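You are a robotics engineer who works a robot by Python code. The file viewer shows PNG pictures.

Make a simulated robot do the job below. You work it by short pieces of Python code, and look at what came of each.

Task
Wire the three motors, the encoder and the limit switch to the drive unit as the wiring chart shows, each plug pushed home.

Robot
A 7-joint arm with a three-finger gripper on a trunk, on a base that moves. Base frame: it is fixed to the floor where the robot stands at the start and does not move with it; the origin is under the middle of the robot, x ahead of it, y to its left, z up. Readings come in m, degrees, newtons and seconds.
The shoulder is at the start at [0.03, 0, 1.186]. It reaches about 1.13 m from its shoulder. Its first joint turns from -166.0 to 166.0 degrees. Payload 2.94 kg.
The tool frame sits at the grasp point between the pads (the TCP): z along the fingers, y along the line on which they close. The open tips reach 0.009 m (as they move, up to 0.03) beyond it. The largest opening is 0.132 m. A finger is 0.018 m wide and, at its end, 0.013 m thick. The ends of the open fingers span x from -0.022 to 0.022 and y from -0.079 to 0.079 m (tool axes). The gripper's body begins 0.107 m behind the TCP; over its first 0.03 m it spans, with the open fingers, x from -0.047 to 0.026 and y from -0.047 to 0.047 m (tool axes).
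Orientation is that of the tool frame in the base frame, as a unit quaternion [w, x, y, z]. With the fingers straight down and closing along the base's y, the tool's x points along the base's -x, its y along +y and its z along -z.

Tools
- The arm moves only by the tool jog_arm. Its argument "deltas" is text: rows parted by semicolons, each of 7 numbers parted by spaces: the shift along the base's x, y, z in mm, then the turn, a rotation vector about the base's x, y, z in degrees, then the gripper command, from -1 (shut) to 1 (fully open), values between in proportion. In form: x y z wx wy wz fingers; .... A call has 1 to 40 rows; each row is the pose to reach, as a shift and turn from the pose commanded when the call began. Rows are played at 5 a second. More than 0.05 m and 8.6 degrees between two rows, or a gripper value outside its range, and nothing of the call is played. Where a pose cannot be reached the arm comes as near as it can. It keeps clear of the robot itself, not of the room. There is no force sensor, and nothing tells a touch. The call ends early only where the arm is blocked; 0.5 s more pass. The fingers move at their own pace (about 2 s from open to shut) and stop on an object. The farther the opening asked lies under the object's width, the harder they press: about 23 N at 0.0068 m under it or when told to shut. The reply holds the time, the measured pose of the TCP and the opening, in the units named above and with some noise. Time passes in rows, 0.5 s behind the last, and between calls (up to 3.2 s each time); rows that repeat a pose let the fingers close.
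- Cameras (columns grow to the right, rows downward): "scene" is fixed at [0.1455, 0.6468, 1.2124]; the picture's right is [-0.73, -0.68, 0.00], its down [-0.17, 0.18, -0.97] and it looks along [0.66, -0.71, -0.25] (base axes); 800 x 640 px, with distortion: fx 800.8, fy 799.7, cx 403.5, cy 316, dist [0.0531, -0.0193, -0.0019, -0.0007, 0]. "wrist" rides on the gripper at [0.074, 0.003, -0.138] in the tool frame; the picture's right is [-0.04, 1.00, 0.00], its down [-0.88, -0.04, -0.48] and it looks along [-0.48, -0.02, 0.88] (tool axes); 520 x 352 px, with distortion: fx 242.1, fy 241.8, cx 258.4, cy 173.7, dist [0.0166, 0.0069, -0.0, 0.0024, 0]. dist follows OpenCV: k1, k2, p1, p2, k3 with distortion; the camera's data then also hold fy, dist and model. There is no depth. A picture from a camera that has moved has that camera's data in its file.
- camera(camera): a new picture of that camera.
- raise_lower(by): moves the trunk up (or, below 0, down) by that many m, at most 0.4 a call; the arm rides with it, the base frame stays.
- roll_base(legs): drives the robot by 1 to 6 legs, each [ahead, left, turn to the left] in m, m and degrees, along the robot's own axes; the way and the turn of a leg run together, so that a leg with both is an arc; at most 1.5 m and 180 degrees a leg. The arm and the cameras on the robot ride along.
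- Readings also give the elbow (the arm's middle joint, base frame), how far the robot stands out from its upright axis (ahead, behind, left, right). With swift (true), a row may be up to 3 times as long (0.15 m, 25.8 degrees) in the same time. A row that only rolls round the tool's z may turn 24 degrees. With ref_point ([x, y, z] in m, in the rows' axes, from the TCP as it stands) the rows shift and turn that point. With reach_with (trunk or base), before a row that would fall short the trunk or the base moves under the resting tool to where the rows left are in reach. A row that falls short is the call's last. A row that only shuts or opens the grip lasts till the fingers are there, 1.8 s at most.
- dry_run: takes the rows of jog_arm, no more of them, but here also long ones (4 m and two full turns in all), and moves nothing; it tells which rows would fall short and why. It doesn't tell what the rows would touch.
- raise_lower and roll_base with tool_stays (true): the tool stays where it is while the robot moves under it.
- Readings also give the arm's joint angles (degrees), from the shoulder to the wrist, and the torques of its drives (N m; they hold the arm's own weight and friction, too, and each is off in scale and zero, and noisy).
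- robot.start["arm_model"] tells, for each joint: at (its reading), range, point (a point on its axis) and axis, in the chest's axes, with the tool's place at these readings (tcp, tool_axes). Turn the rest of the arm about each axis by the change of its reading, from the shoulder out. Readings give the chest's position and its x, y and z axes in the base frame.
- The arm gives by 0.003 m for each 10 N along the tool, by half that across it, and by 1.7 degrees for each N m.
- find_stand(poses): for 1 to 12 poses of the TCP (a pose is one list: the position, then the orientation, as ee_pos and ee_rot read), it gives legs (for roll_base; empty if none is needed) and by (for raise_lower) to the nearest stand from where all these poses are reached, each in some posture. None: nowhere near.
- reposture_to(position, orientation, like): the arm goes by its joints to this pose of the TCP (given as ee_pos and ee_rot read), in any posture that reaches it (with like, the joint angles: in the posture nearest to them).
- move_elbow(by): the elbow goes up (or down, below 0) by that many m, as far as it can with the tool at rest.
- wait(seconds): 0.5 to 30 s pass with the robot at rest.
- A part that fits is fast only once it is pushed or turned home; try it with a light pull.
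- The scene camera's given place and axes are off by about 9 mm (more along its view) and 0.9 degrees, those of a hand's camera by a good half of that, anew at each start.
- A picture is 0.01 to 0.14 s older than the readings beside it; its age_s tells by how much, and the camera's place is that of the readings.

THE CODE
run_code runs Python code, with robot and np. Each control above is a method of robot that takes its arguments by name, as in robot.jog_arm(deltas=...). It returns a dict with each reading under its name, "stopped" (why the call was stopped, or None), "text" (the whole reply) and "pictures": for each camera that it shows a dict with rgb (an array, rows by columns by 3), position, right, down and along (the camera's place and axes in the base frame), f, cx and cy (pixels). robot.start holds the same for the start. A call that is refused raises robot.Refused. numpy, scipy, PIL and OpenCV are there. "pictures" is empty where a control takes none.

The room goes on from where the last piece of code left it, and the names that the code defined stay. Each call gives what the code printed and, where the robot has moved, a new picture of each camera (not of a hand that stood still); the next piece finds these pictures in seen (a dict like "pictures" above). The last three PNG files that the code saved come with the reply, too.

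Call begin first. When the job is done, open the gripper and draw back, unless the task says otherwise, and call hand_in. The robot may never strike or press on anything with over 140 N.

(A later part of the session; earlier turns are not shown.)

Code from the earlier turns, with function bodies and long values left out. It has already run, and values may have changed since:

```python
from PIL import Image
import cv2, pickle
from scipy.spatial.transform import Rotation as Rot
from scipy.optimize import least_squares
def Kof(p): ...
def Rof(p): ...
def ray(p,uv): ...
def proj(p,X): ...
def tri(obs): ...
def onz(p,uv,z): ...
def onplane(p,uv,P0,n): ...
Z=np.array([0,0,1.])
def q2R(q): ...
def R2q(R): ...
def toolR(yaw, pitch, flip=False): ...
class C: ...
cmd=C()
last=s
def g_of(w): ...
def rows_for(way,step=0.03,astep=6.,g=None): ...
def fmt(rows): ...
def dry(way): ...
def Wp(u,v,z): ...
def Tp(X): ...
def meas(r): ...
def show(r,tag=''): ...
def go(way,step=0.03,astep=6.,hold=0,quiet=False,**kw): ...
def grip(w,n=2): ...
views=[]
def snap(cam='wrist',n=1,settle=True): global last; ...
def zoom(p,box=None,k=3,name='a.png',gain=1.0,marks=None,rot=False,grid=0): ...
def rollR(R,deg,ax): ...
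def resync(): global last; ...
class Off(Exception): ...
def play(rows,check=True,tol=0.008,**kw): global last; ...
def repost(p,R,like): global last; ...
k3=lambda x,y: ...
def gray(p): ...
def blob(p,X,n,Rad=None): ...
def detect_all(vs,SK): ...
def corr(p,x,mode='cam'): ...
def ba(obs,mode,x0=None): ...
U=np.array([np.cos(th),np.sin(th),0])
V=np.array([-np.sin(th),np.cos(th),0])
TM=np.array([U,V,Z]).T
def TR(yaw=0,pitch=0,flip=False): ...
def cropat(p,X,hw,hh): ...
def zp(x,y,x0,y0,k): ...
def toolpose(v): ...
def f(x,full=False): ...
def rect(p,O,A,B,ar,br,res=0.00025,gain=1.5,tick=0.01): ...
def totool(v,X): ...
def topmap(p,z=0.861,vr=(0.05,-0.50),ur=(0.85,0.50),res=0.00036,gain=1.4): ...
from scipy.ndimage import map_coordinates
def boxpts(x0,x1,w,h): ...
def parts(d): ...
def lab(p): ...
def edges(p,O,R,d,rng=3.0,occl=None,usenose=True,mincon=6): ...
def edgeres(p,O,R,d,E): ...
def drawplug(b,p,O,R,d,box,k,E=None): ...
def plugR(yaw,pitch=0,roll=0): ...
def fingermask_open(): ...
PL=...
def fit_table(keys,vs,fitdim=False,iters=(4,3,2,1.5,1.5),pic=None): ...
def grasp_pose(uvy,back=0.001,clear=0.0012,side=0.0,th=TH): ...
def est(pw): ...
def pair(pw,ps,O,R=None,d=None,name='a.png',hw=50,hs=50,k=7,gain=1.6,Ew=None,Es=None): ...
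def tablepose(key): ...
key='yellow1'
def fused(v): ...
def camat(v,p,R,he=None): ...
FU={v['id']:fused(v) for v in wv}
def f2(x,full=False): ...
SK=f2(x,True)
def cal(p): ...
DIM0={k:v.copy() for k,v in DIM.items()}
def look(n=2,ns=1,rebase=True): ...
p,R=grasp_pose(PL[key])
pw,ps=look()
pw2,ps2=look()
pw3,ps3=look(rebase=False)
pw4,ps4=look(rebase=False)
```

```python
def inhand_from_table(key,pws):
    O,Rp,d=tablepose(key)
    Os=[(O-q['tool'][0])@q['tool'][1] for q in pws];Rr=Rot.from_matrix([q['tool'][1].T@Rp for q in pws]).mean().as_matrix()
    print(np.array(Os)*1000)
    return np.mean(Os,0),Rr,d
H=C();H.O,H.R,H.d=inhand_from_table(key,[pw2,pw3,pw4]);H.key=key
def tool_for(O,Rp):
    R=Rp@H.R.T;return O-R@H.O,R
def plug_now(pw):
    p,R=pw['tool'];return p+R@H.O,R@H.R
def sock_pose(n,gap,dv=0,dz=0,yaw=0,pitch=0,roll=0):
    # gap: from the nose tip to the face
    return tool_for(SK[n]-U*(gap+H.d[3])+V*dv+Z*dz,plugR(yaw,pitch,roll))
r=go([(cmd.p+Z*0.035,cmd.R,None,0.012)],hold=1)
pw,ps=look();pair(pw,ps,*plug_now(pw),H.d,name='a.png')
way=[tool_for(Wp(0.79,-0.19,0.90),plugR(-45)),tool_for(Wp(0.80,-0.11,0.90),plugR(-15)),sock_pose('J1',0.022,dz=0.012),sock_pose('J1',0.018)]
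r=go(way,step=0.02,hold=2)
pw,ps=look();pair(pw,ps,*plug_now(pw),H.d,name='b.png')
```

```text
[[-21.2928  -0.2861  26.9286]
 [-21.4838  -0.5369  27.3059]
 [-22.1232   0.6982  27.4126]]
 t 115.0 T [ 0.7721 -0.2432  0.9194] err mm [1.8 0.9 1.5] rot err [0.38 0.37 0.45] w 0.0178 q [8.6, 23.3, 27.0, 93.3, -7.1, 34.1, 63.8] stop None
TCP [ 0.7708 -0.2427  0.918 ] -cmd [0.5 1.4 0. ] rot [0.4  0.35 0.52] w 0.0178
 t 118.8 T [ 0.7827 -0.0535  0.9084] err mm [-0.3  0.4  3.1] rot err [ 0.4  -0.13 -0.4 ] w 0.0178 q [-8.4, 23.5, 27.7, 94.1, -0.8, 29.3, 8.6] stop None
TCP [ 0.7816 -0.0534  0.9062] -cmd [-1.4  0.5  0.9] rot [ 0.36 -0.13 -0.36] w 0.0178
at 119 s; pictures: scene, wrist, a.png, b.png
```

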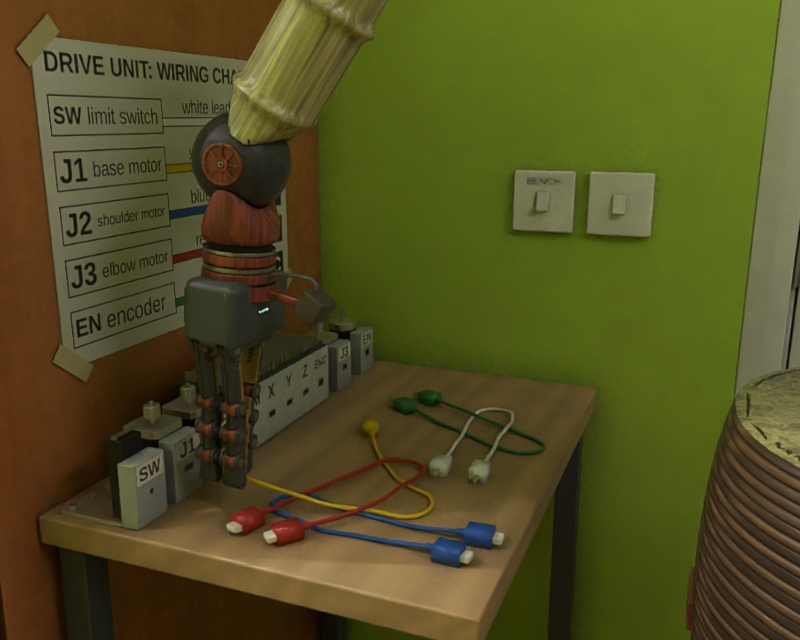

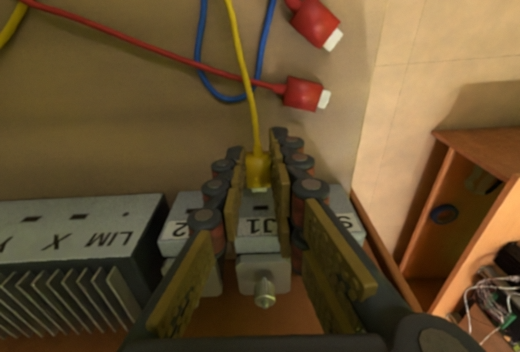

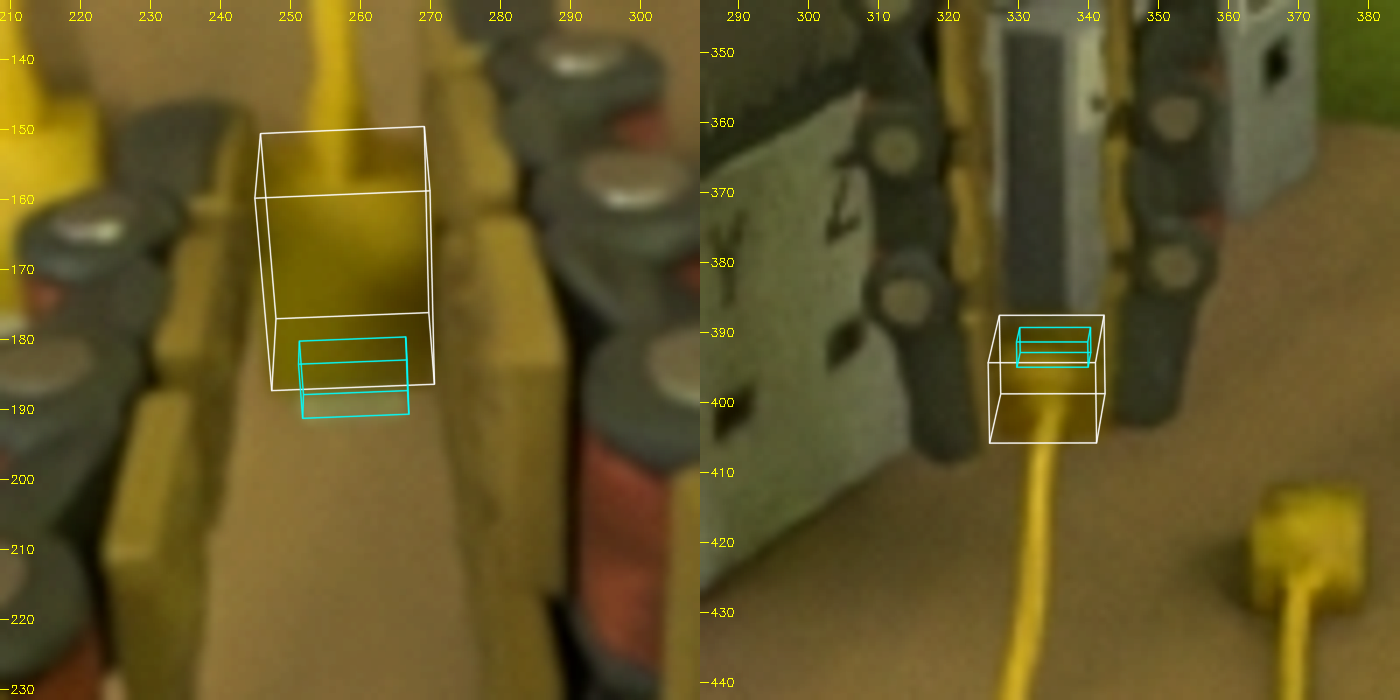

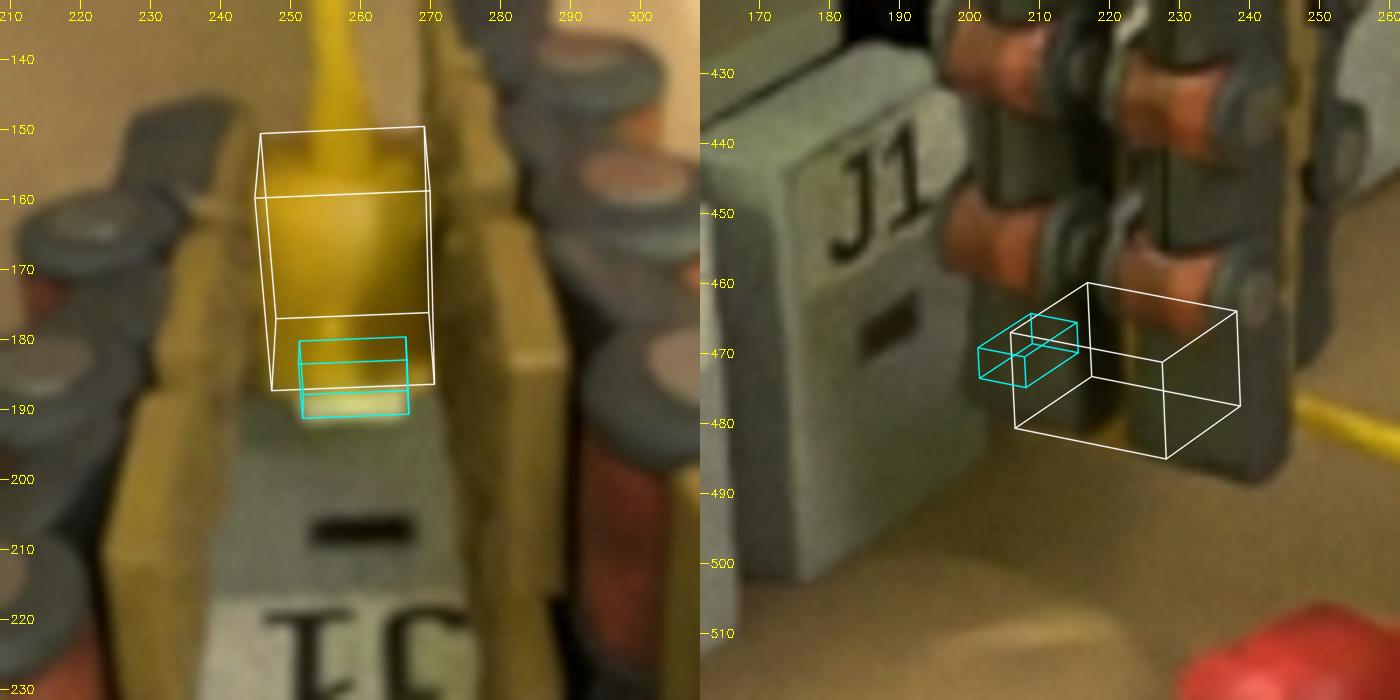

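```python
def locate(pw,main=None,verbose=True):
    v=views[pw['id']];p0,R0=fused(v);x=np.zeros(6)
    tp=lambda x:(p0+x[3:],Rot.from_rotvec(x[:3]).as_matrix()@R0)
    for it in range(2):
        c=camat(v,*tp(x));ob=[]
        for n,X in SK.items():
            if n in USED: continue
            b=blob(c,X,n)
            if b and b['ok'] and np.linalg.norm(b['uv']-proj(c,X)[0])<(2.5 if it==0 else 0.9) and abs(b['wh'][0]-(4.7 if n in('LIM','SW') else 13.2))<1.8: ob.append((n,b['uv']))
        def ff(x):
            c=camat(v,*tp(x))
            return np.concatenate([(proj(c,SK[n])[0]-uv)/(0.1 if n==main else 0.2) for n,uv in ob]+[x/np.array([0.0007]*3+[0.00045]*3)])
        x=least_squares(ff,x,x_scale=0.001).x
    if verbose: print('locate',[(n,(proj(camat(v,*tp(x)),SK[n])[0]-uv).round(2).tolist()) for n,uv in ob],'shift',(Tp(x[3:])*1000).round(2))
    FU[v['id']]=tp(x);c=camat(v,*tp(x));c['ob']=[n for n,_ in ob];cmd.p,cmd.R=tp(x);return c
USED=set()
def where(pw,n):
    O,R=plug_now(pw);tip=O+R[:,0]*H.d[3];e=Tp(tip-SK[n])*1000
    ang=Rot.from_matrix(TM.T@R).as_euler('ZYX',degrees=True)
    print('nose tip - %s: du %.2f dv %.2f dz %.2f mm; yaw %.2f pitch %.2f roll %.2f'%(n,*e,*ang));return e
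def noseview(pw,name='a.png',gain=1.6):
    O,R=plug_now(pw);d=H.d
    im=rect(pw,O+R[:,2]*d[5]/2,R[:,1],R[:,0],(0.016,-0.016),(0.022,-0.006),res=0.00005,gain=gain,tick=0.002)
    f=lambda y,x:(int(round((0.016-y)/0.00005)),int(round((0.022-x)/0.00005)))
    cv2.rectangle(im,f(d[4]/2,d[3]),f(-d[4]/2,0),(0,255,255),1)
    im2=rect(pw,O+R[:,2]*d[2]/2,R[:,1],R[:,0],(0.016,-0.016),(0.012,-0.044),res=0.0001,gain=gain,tick=0.004)
    f=lambda y,x:(int(round((0.016-y)/0.0001)),int(round((0.012-x)/0.0001)))
    cv2.rectangle(im2,f(d[1]/2,0),f(-d[1]/2,-d[0]),(255,255,255),1);cv2.line(im2,f(0,0.012),f(0,-0.044),(255,0,255),1)
    h=min(im.shape[0],im2.shape[0]);im=np.hstack([im[:h],im2[:h]])
    if name: Image.fromarray(im).save(name)
    return im
def nosefit(pw,apply=True):
    O,R=plug_now(pw);d=H.d;top=O+R[:,2]*d[5]/2;Lb=lab(pw)
    def samp(P):
        uv=proj(pw,P);return np.array([map_coordinates(Lb[:,:,c],[uv[:,1],uv[:,0]],order=3) for c in range(3)]).T
    def edge(s,pr,c,rg=0.0018):
        g=np.linalg.norm(pr[8:]-pr[:-8],axis=1);sm=s[4:-4];m=abs(sm-c)<rg;i=np.argmax(g*m)
        w=np.clip(g-0.5*g[i],0,None)*(abs(sm-sm[i])<0.0012);return w@sm/w.sum(),g[i]
    ys=np.arange(-0.010,0.010,0.0001);hid=(d[2]-d[5])/2*0.64
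    xs_=np.linspace(hid+0.0015,d[3]-0.001,3)
    pr=np.mean([samp(top+R[:,0]*x+ys[:,None]*R[:,1]) for x in xs_],0)
    (yl,gl),(yr,gr)=edge(ys,pr,d[4]/2,min(0.0018,d[4]/2)),edge(ys,pr,-d[4]/2,min(0.0018,d[4]/2))
    yc=(yl+yr)/2
    xs=np.arange(-0.002,d[3]+0.005,0.0001)
    pr=np.mean([samp(top+R[:,1]*(yc+y)+xs[:,None]*R[:,0]) for y in np.linspace(-0.3,0.3,5)*d[4]],0)
    xt,gt=edge(xs,pr,d[3],0.0017);xb,gb=edge(xs,pr,hid,0.0017)
    print('nose: y centre %.2f width %.2f (con %.0f %.0f); tip %.2f (model %.2f, con %.0f); body edge %.2f (con %.0f)'%(yc*1e3,(yl-yr)*1e3,gl,gr,xt*1e3,d[3]*1e3,gt,xb*1e3,gb))
    if apply: H.O=H.O+H.R@np.array([xt-d[3],yc,0])
    return yc,xt,xb
pw=locate(pw,'J1');where(pw,'J1');nosefit(pw,False);noseview(pw)
Image.fromarray(topmap(views[ps['id']])).save('b.png')
```

```text
locate [('Y', [-0.16, 0.04]), ('X', [0.17, -0.07]), ('LIM', [0.26, -0.03]), ('J1', [-0.09, 0.0])] shift [ 0.1  -0.58 -0.82]
nose tip - J1: du -19.20 dv -0.12 dz 0.14 mm; yaw -0.36 pitch -0.12 roll 0.37
nose: y centre -0.33 width 12.05 (con 7 6); tip 7.99 (model 7.50, con 7); body edge 3.96 (con 5)
at 119 s; pictures: a.png, b.png
```

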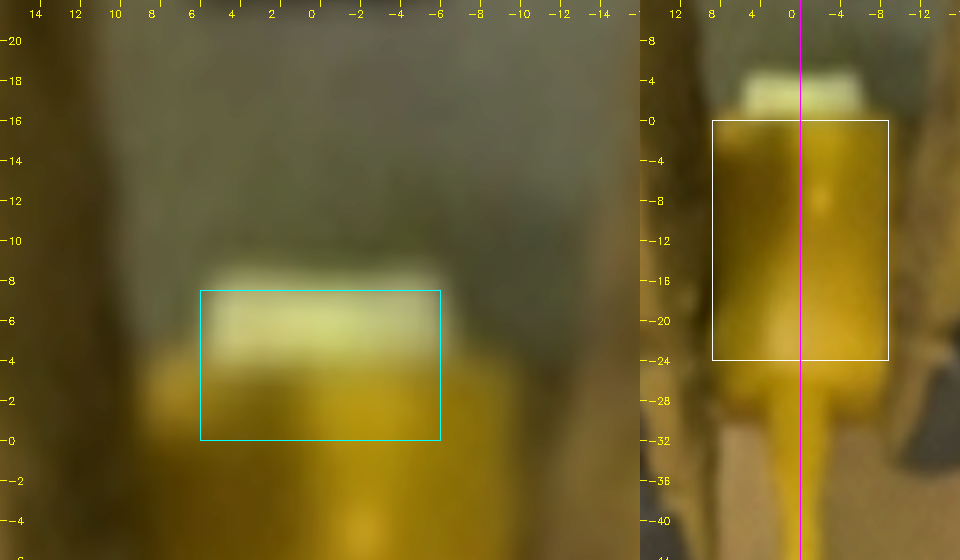

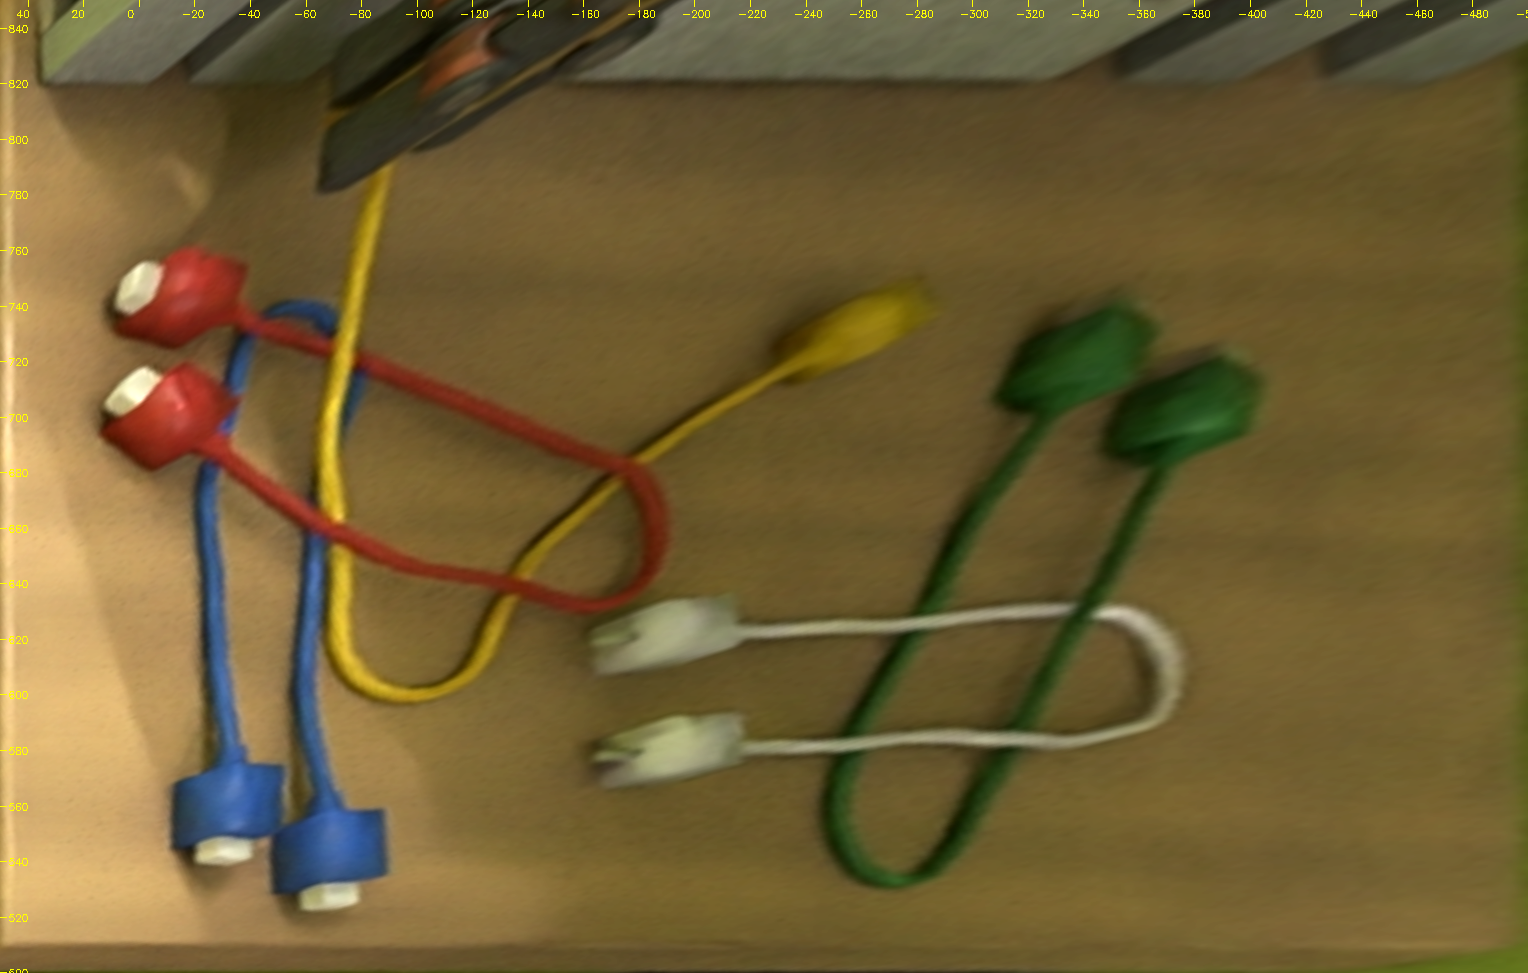

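```python
nosefit(pw,True)
def sockview(pw,n,name='a.png',k=12,gain=1.8,hw=30):
    c=np.round(proj(pw,SK[n])[0]).astype(int);bx=(c[0]-hw,c[1]-hw-8,c[0]+hw,c[1]+hw-8)
    b=zoom(pw,bx,k,None,gain,grid=10);b0=b.copy()
    drawplug(b,pw,*plug_now(pw),H.d,bx,k)
    sz={'EN':(13,9),'ENC':(13,9),'LIM':(4.5,4.5),'SW':(4.5,4.5)}.get(n,(13,5.5))
    cs=proj(pw,[SK[n]+V*a*sz[0]/2000+Z*b_*sz[1]/2000 for a,b_ in((-1,-1),(1,-1),(1,1),(-1,1))])
    cv2.polylines(b,[np.round(((cs-np.array(bx[:2])+0.5)*k-0.5)*16).astype(np.int32)],True,(255,0,255),1,cv2.LINE_AA,4)
    im=np.hstack([b0,b])
    if name: Image.fromarray(im).save(name)
    return im
def step_to(n,gap,hold=2,step=0.004,**kw):
    go([sock_pose(n,gap,**kw)],step=step,hold=hold,quiet=True)
    v=snap(n=2);pw=locate(cal(v),n);e=where(pw,n);return pw,e
pw,e=step_to('J1',0.008)
pw,e=step_to('J1',0.004);nosefit(pw,False);sockview(pw,'J1')
```

```text
nose: y centre -0.33 width 12.05 (con 7 6); tip 7.99 (model 7.50, con 7); body edge 3.96 (con 5)
locate [('X', [0.04, -0.01]), ('LIM', [0.05, -0.05]), ('J2', [-0.18, -0.0])] shift [-0.29 -0.54 -0.3 ]
nose tip - J1: du -7.89 dv 0.56 dz -0.72 mm; yaw 0.12 pitch -0.33 roll -0.21
locate [('X', [-0.18, 0.03]), ('LIM', [-0.04, -0.03]), ('J2', [0.16, 0.02])] shift [-0.31 -0.4   0.71]
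nose tip - J1: du -3.99 dv 0.12 dz 0.24 mm; yaw 0.20 pitch 0.47 roll 0.06
nose: y centre -0.13 width 12.06 (con 5 5); tip 7.99 (model 7.50, con 9); body edge 3.50 (con 5)
at 122 s; pictures: scene, wrist, a.png
```

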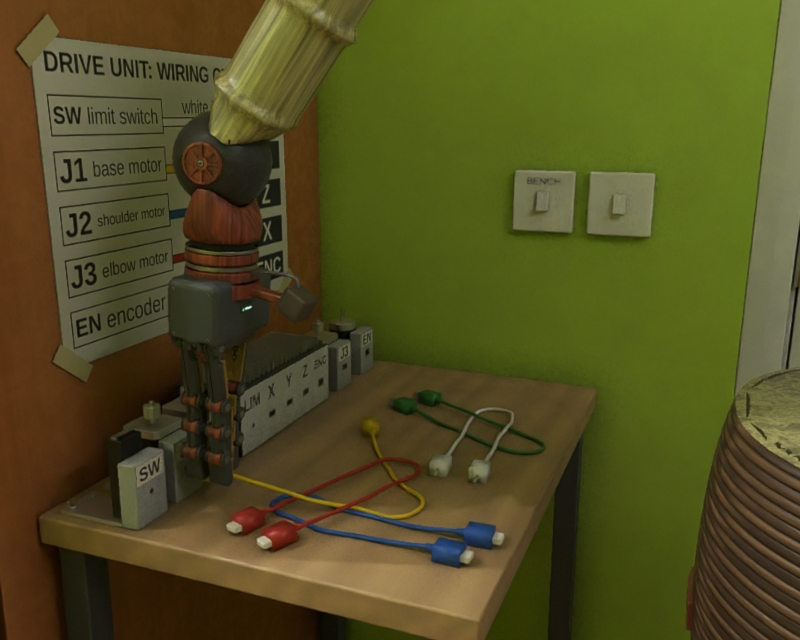

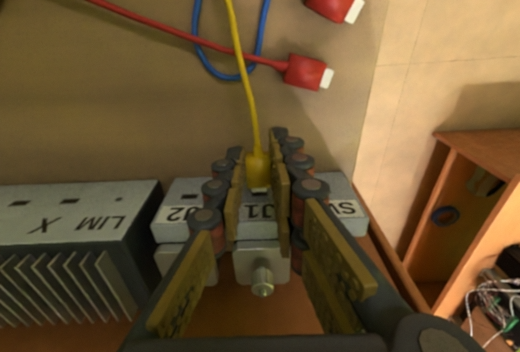

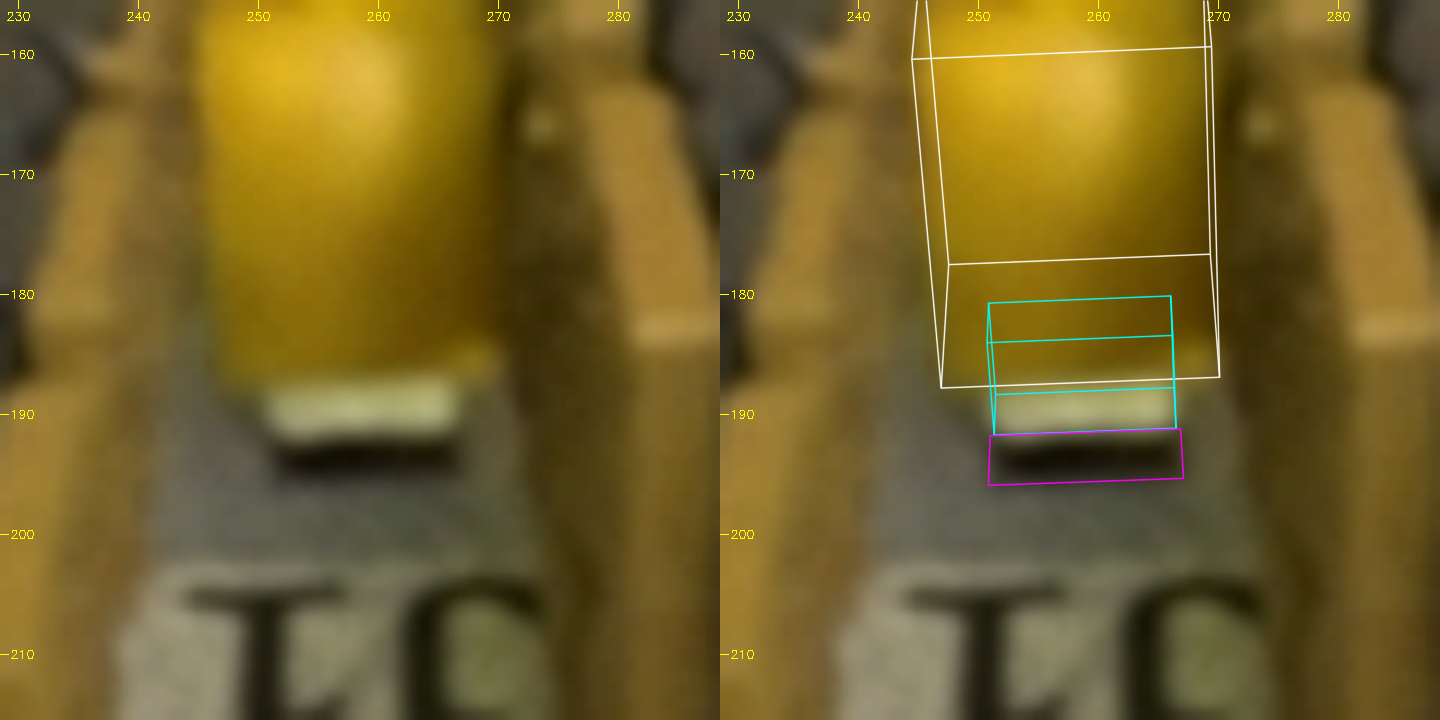

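```python
def nudge(n,du=0,dv=0,dz=0,step=0.0015,hold=2,view=None):
    go([(cmd.p+Wp(du,dv,dz)/1000,cmd.R)],step=step,hold=hold,quiet=True)
    want=cmd.p.copy();v=snap(n=2);pw=locate(cal(v),n);print('lag',(Tp(want-cmd.p)*1000).round(2),'torques',last['joint torques']);e=where(pw,n)
    if view: sockview(pw,n,view)
    return pw,e
print(last['joint torques'])
pw,e=nudge('J1',du=6,dv=0.15,view='a.png')
```

```text
[0.31, -28.7, -23.77, -10.27, 0.04, -0.28, 0.2]
locate [('X', [-0.03, 0.01]), ('LIM', [0.02, -0.03]), ('J2', [0.02, 0.02])] shift [0.01 0.08 0.03]
lag [ 0.92 -0.06 -0.4 ] torques [0.39, -29.88, -25.51, -12.53, -0.01, -1.27, 0.18]
nose tip - J1: du 0.99 dv 0.22 dz 0.51 mm; yaw 0.08 pitch 0.71 roll -0.04
at 124 s; pictures: scene, wrist, a.png
```

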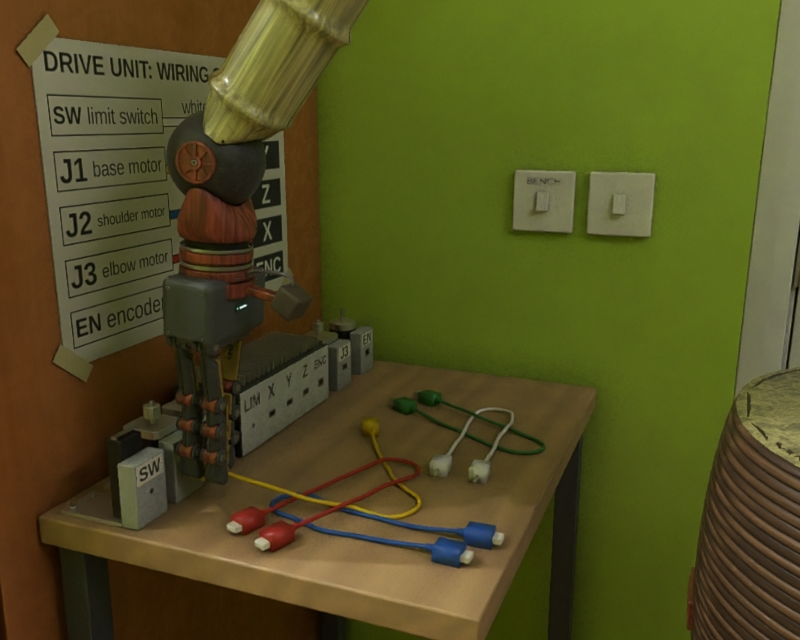

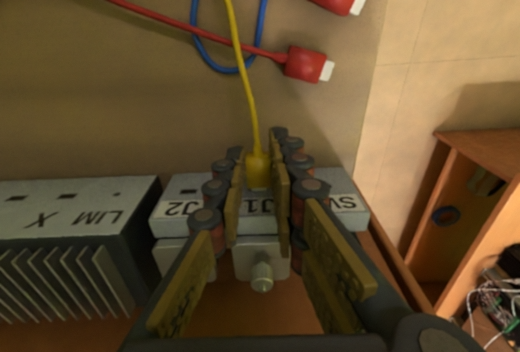

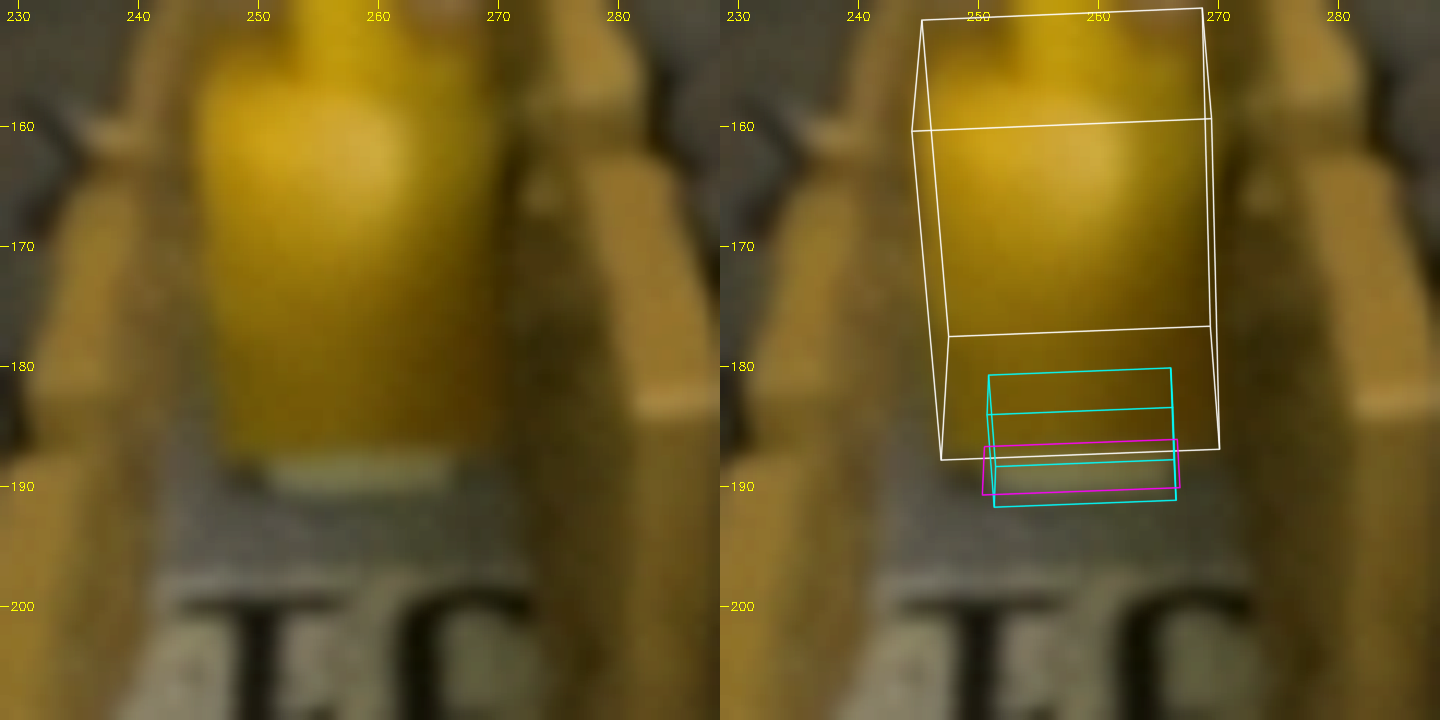

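```python
pw,e=nudge('J1',du=2,dz=-0.2,view='a.png')
```

```text
locate [('X', [0.05, -0.07]), ('LIM', [-0.03, -0.04]), ('J2', [-0.19, -0.04])] shift [-0.91 -1.05 -0.39]
lag [ 1.25 -0.15 -0.39] torques [0.12, -28.8, -25.5, -13.3, 0.0, -2.08, 0.17]
nose tip - J1: du 1.75 dv 0.39 dz 0.71 mm; yaw 0.07 pitch 0.70 roll 0.02
at 126 s; pictures: scene, wrist, a.png
```

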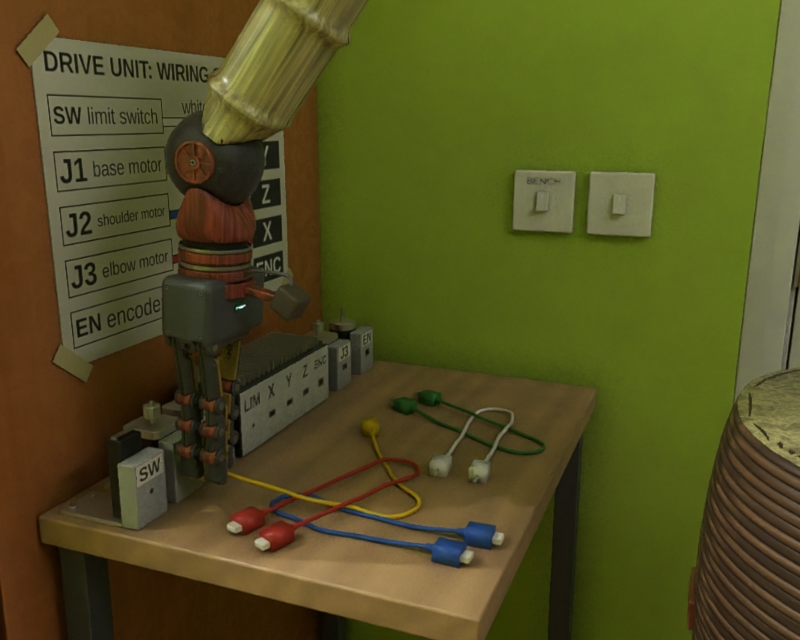

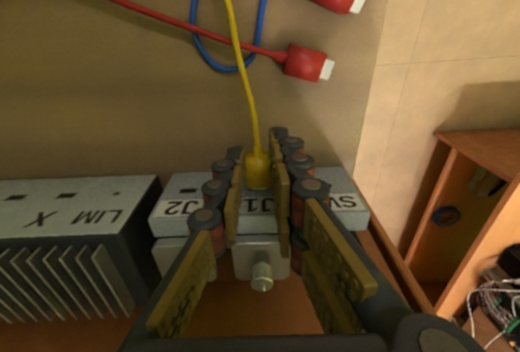

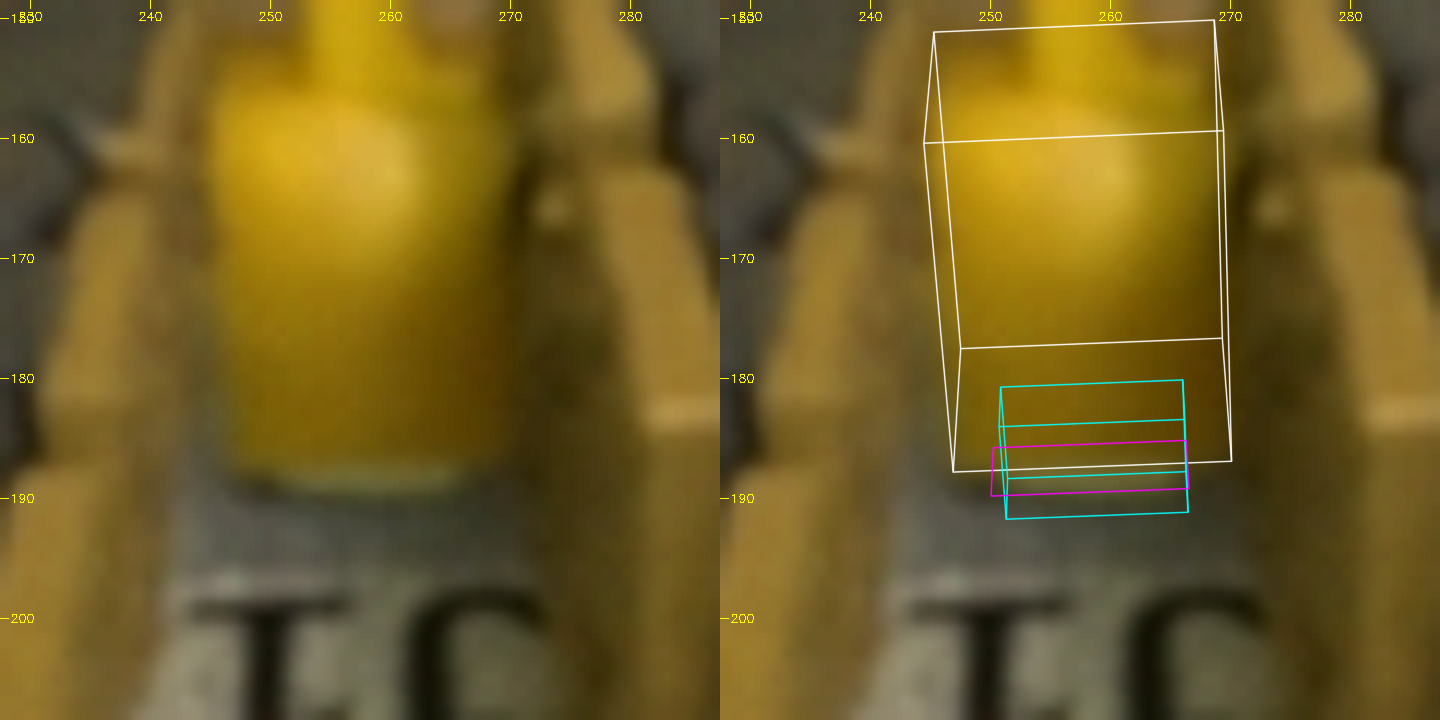

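```python
AM=robot.start['arm_model']
def jac(r,P):
    q=np.radians(np.array(r['joint angles'])-np.array(AM['at']));Rc=np.array(r['chest axes']).T;pc=np.array(r['chest position'])
    if Rc[1,0]<0: Rc=Rc.T
    R=np.eye(3);t=np.zeros(3);J=[]
    for i in range(7):
        a=R@np.array(AM['axis'][i]);o=R@np.array(AM['point'][i])+t
        aw=Rc@a;ow=Rc@o+pc;J.append(np.r_[np.cross(aw,P-ow),aw])
        Ri=Rot.from_rotvec(a*q[i]).as_matrix();R=Ri@R;t=Ri@(t-o)+o
    return np.array(J),Rc@(R@np.array(AM['tcp'])+t)+pc
def tq(n=4):
    global last
    T=[]
    for i in range(n): last=robot.wait(seconds=0.5);T.append(last['joint torques'])
    return np.mean(T,0)
def force(t,t0):
    P=cmd.p+cmd.R@H.O;J,_=jac(last,P);w=1/np.array([0.5,0.7,0.5,0.35,0.08,0.08,0.08])
    F=np.linalg.lstsq(J[:,:3]*w[:,None],-(t-t0)*w,rcond=None)[0];return Tp(F)
T0=np.array([0.31,-28.7,-23.77,-10.27,0.04,-0.28,0.2])
print(jac(last,cmd.p)[1],cmd.p)
t=tq();print(t,'force on plug',force(t,T0))
pw,e=nudge('J1',dz=0.8,view='a.png');t=tq();print(t,'force on plug',force(t,T0))
```

```text
[0.7641 0.248  0.911 ] [0.7649 0.2487 0.9064]
[  0.55   -28.765  -25.2525 -13.1725  -0.02    -2.095    0.185 ] force on plug [-6.6117 -0.5357  3.2798]
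locate [('X', [-0.02, -0.13]), ('LIM', [0.08, 0.0]), ('J2', [-0.08, 0.11])] shift [-0.07 -0.11 -0.11]
lag [-0.06  0.09  0.98] torques [0.42, -30.17, -26.17, -13.78, 0.0, -2.06, 0.2]
nose tip - J1: du 1.73 dv 0.30 dz 0.43 mm; yaw 0.14 pitch 0.87 roll -0.08
[  0.37   -29.8425 -26.1625 -13.4675  -0.0325  -2.0325   0.1825] force on plug [-6.0584 -0.5308  1.2188]
at 131 s; pictures: scene, wrist, a.png
```

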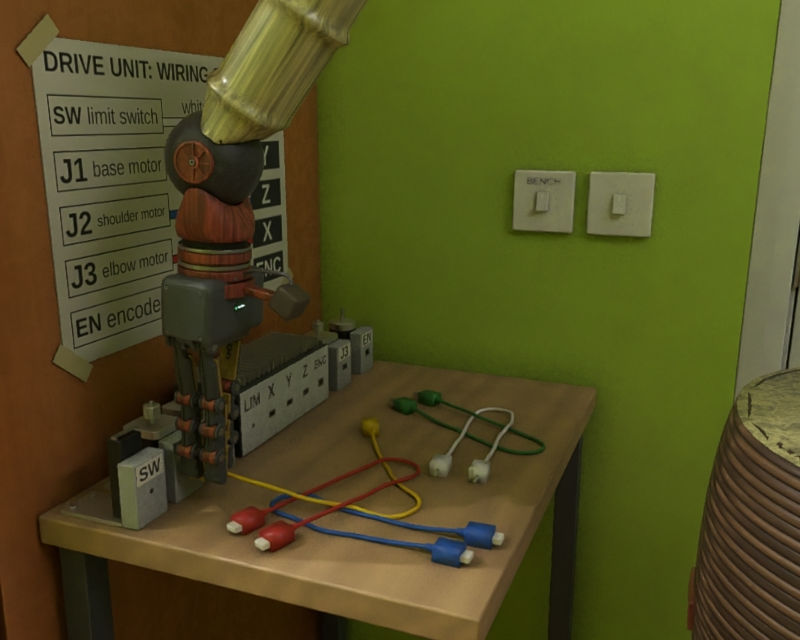

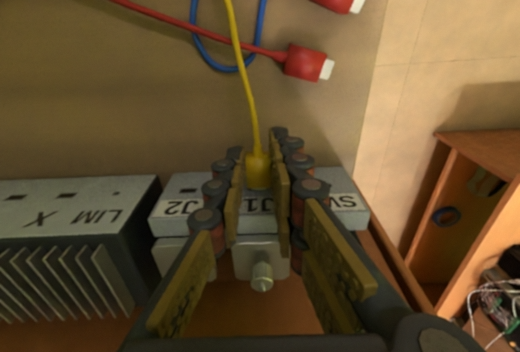

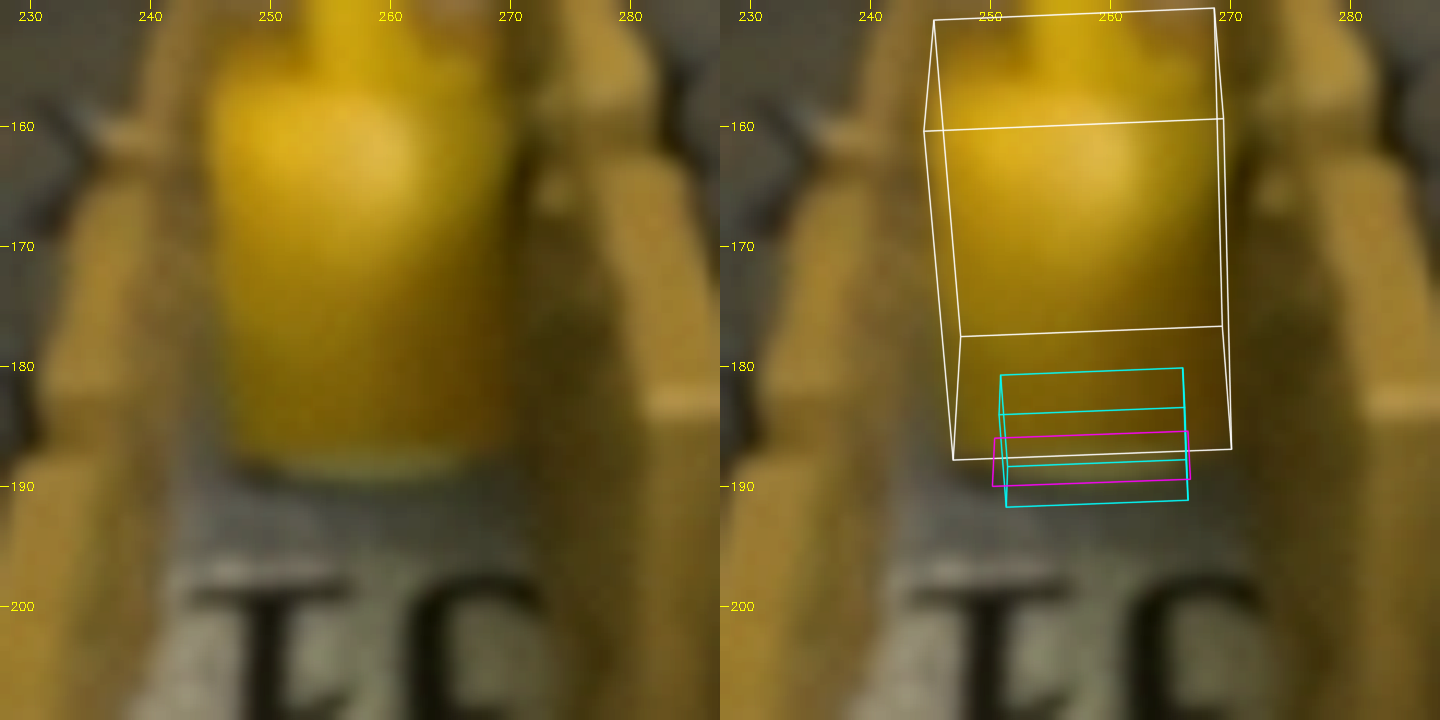

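```python
pw,e=nudge('J1',du=3,view='a.png');t=tq();print(t,'force on plug',force(t,T0))
```

```text
locate [('X', [-0.15, -0.07]), ('LIM', [0.1, -0.02]), ('J2', [0.05, 0.07])] shift [-0.24  0.02  0.17]
lag [ 1.73  0.19 -0.07] torques [1.09, -29.89, -26.99, -15.08, -0.13, -2.74, 0.19]
nose tip - J1: du 2.90 dv 0.16 dz 0.39 mm; yaw 0.17 pitch 1.08 roll -0.00
[  0.8525 -30.0075 -26.995  -14.685   -0.1525  -2.7575   0.1825] force on plug [-8.7092 -0.0817  2.1352]
at 134 s; pictures: scene, wrist, a.png
```

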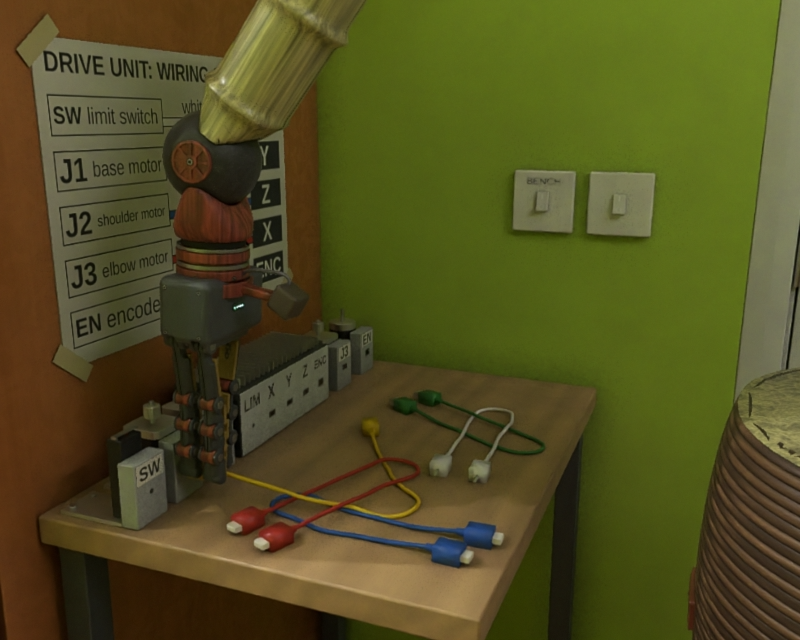

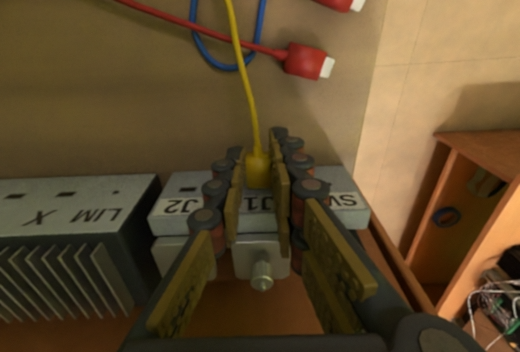

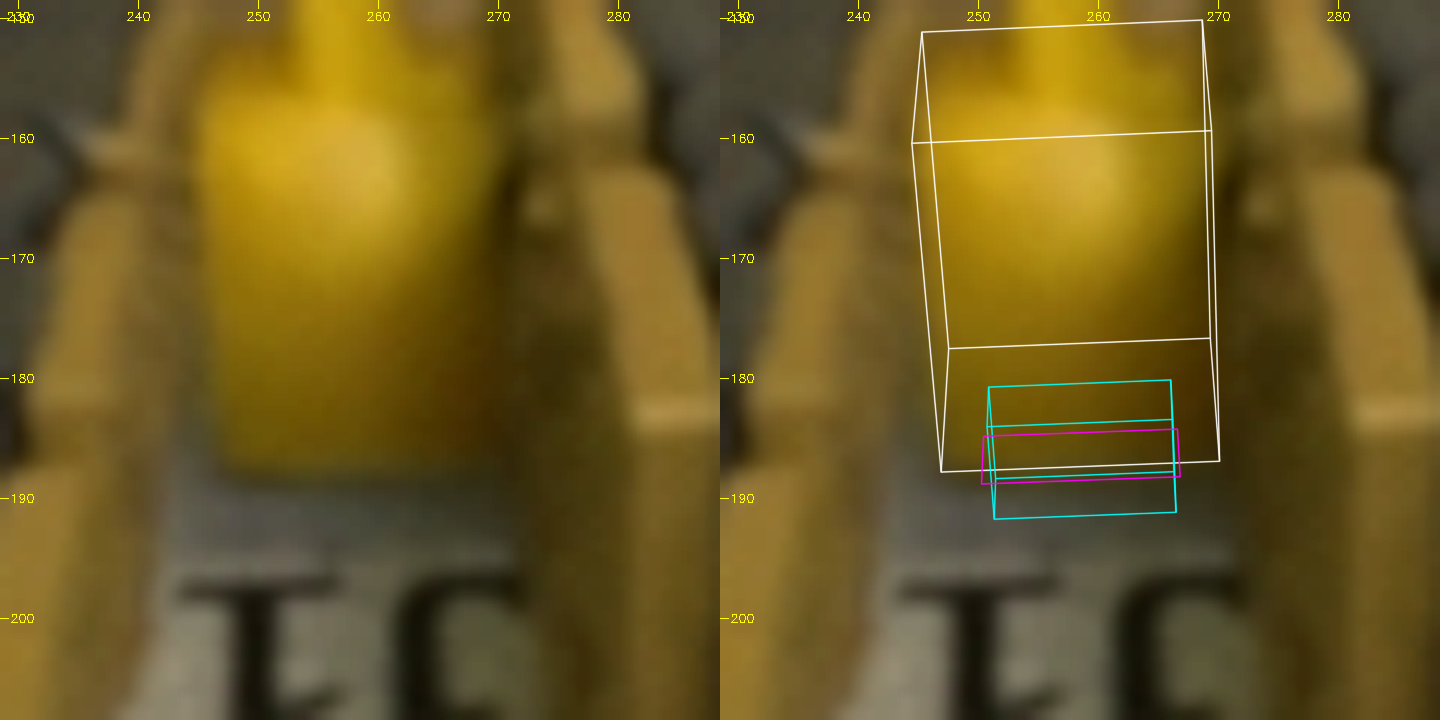

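```python
pw,e=nudge('J1',du=3,dz=0.3,view='a.png');t=tq(3);print(t,'force on plug',force(t,T0))
```

```text
locate [('X', [0.08, -0.14]), ('LIM', [-0.19, 0.01]), ('J2', [-0.01, -0.0])] shift [-0.92 -0.71 -0.24]
lag [-0.21 -0.34  0.12] torques [1.65, -30.7, -26.88, -14.41, -0.21, -2.48, 0.21]
nose tip - J1: du 6.32 dv 0.51 dz 0.82 mm; yaw 0.29 pitch 0.62 roll -0.13
[  1.6833 -30.4    -26.61   -14.3633  -0.28    -2.4733   0.2033] force on plug [-7.8574  1.0664  1.4507]
at 137 s; pictures: scene, wrist, a.png
```

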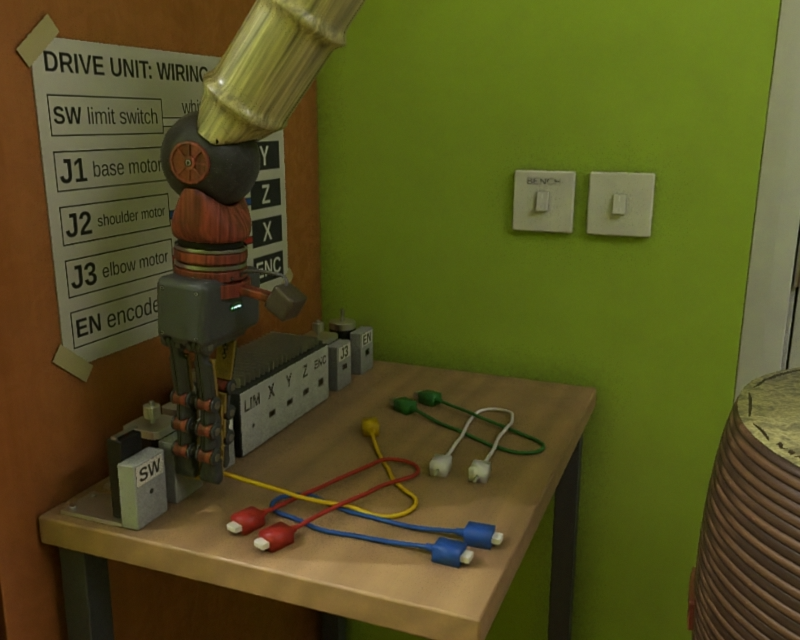

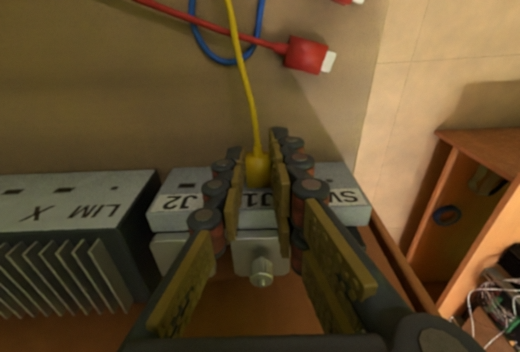

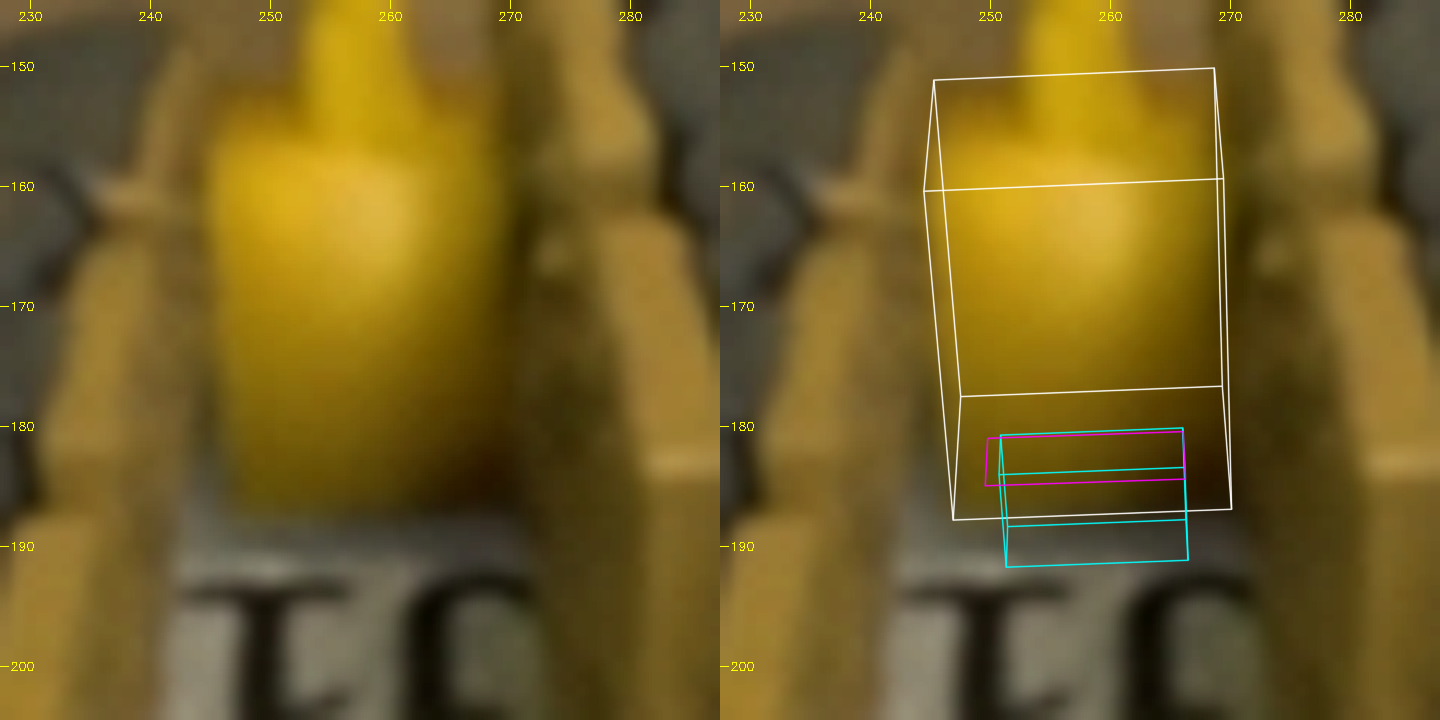

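```python
pw,e=nudge('J1',du=3,dv=-0.3,view='a.png');t=tq(3);print(t,'force on plug',force(t,T0))
```

```text
locate [('X', [0.03, 0.03]), ('LIM', [0.16, 0.1]), ('J2', [-0.06, 0.07]), ('SW', [-0.03, -0.08])] shift [ 1.03  0.6  -0.14]
lag [ 1.99 -0.03  0.09] torques [2.73, -31.01, -29.42, -18.12, -0.41, -4.39, 0.27]
nose tip - J1: du 7.20 dv 0.26 dz 0.57 mm; yaw 0.33 pitch 0.91 roll -0.13
[  2.7433 -31.38   -29.4767 -18.08    -0.4767  -4.4467   0.2867] force on plug [-14.8307   1.5714   2.7106]
at 141 s; pictures: scene, wrist, a.png
```

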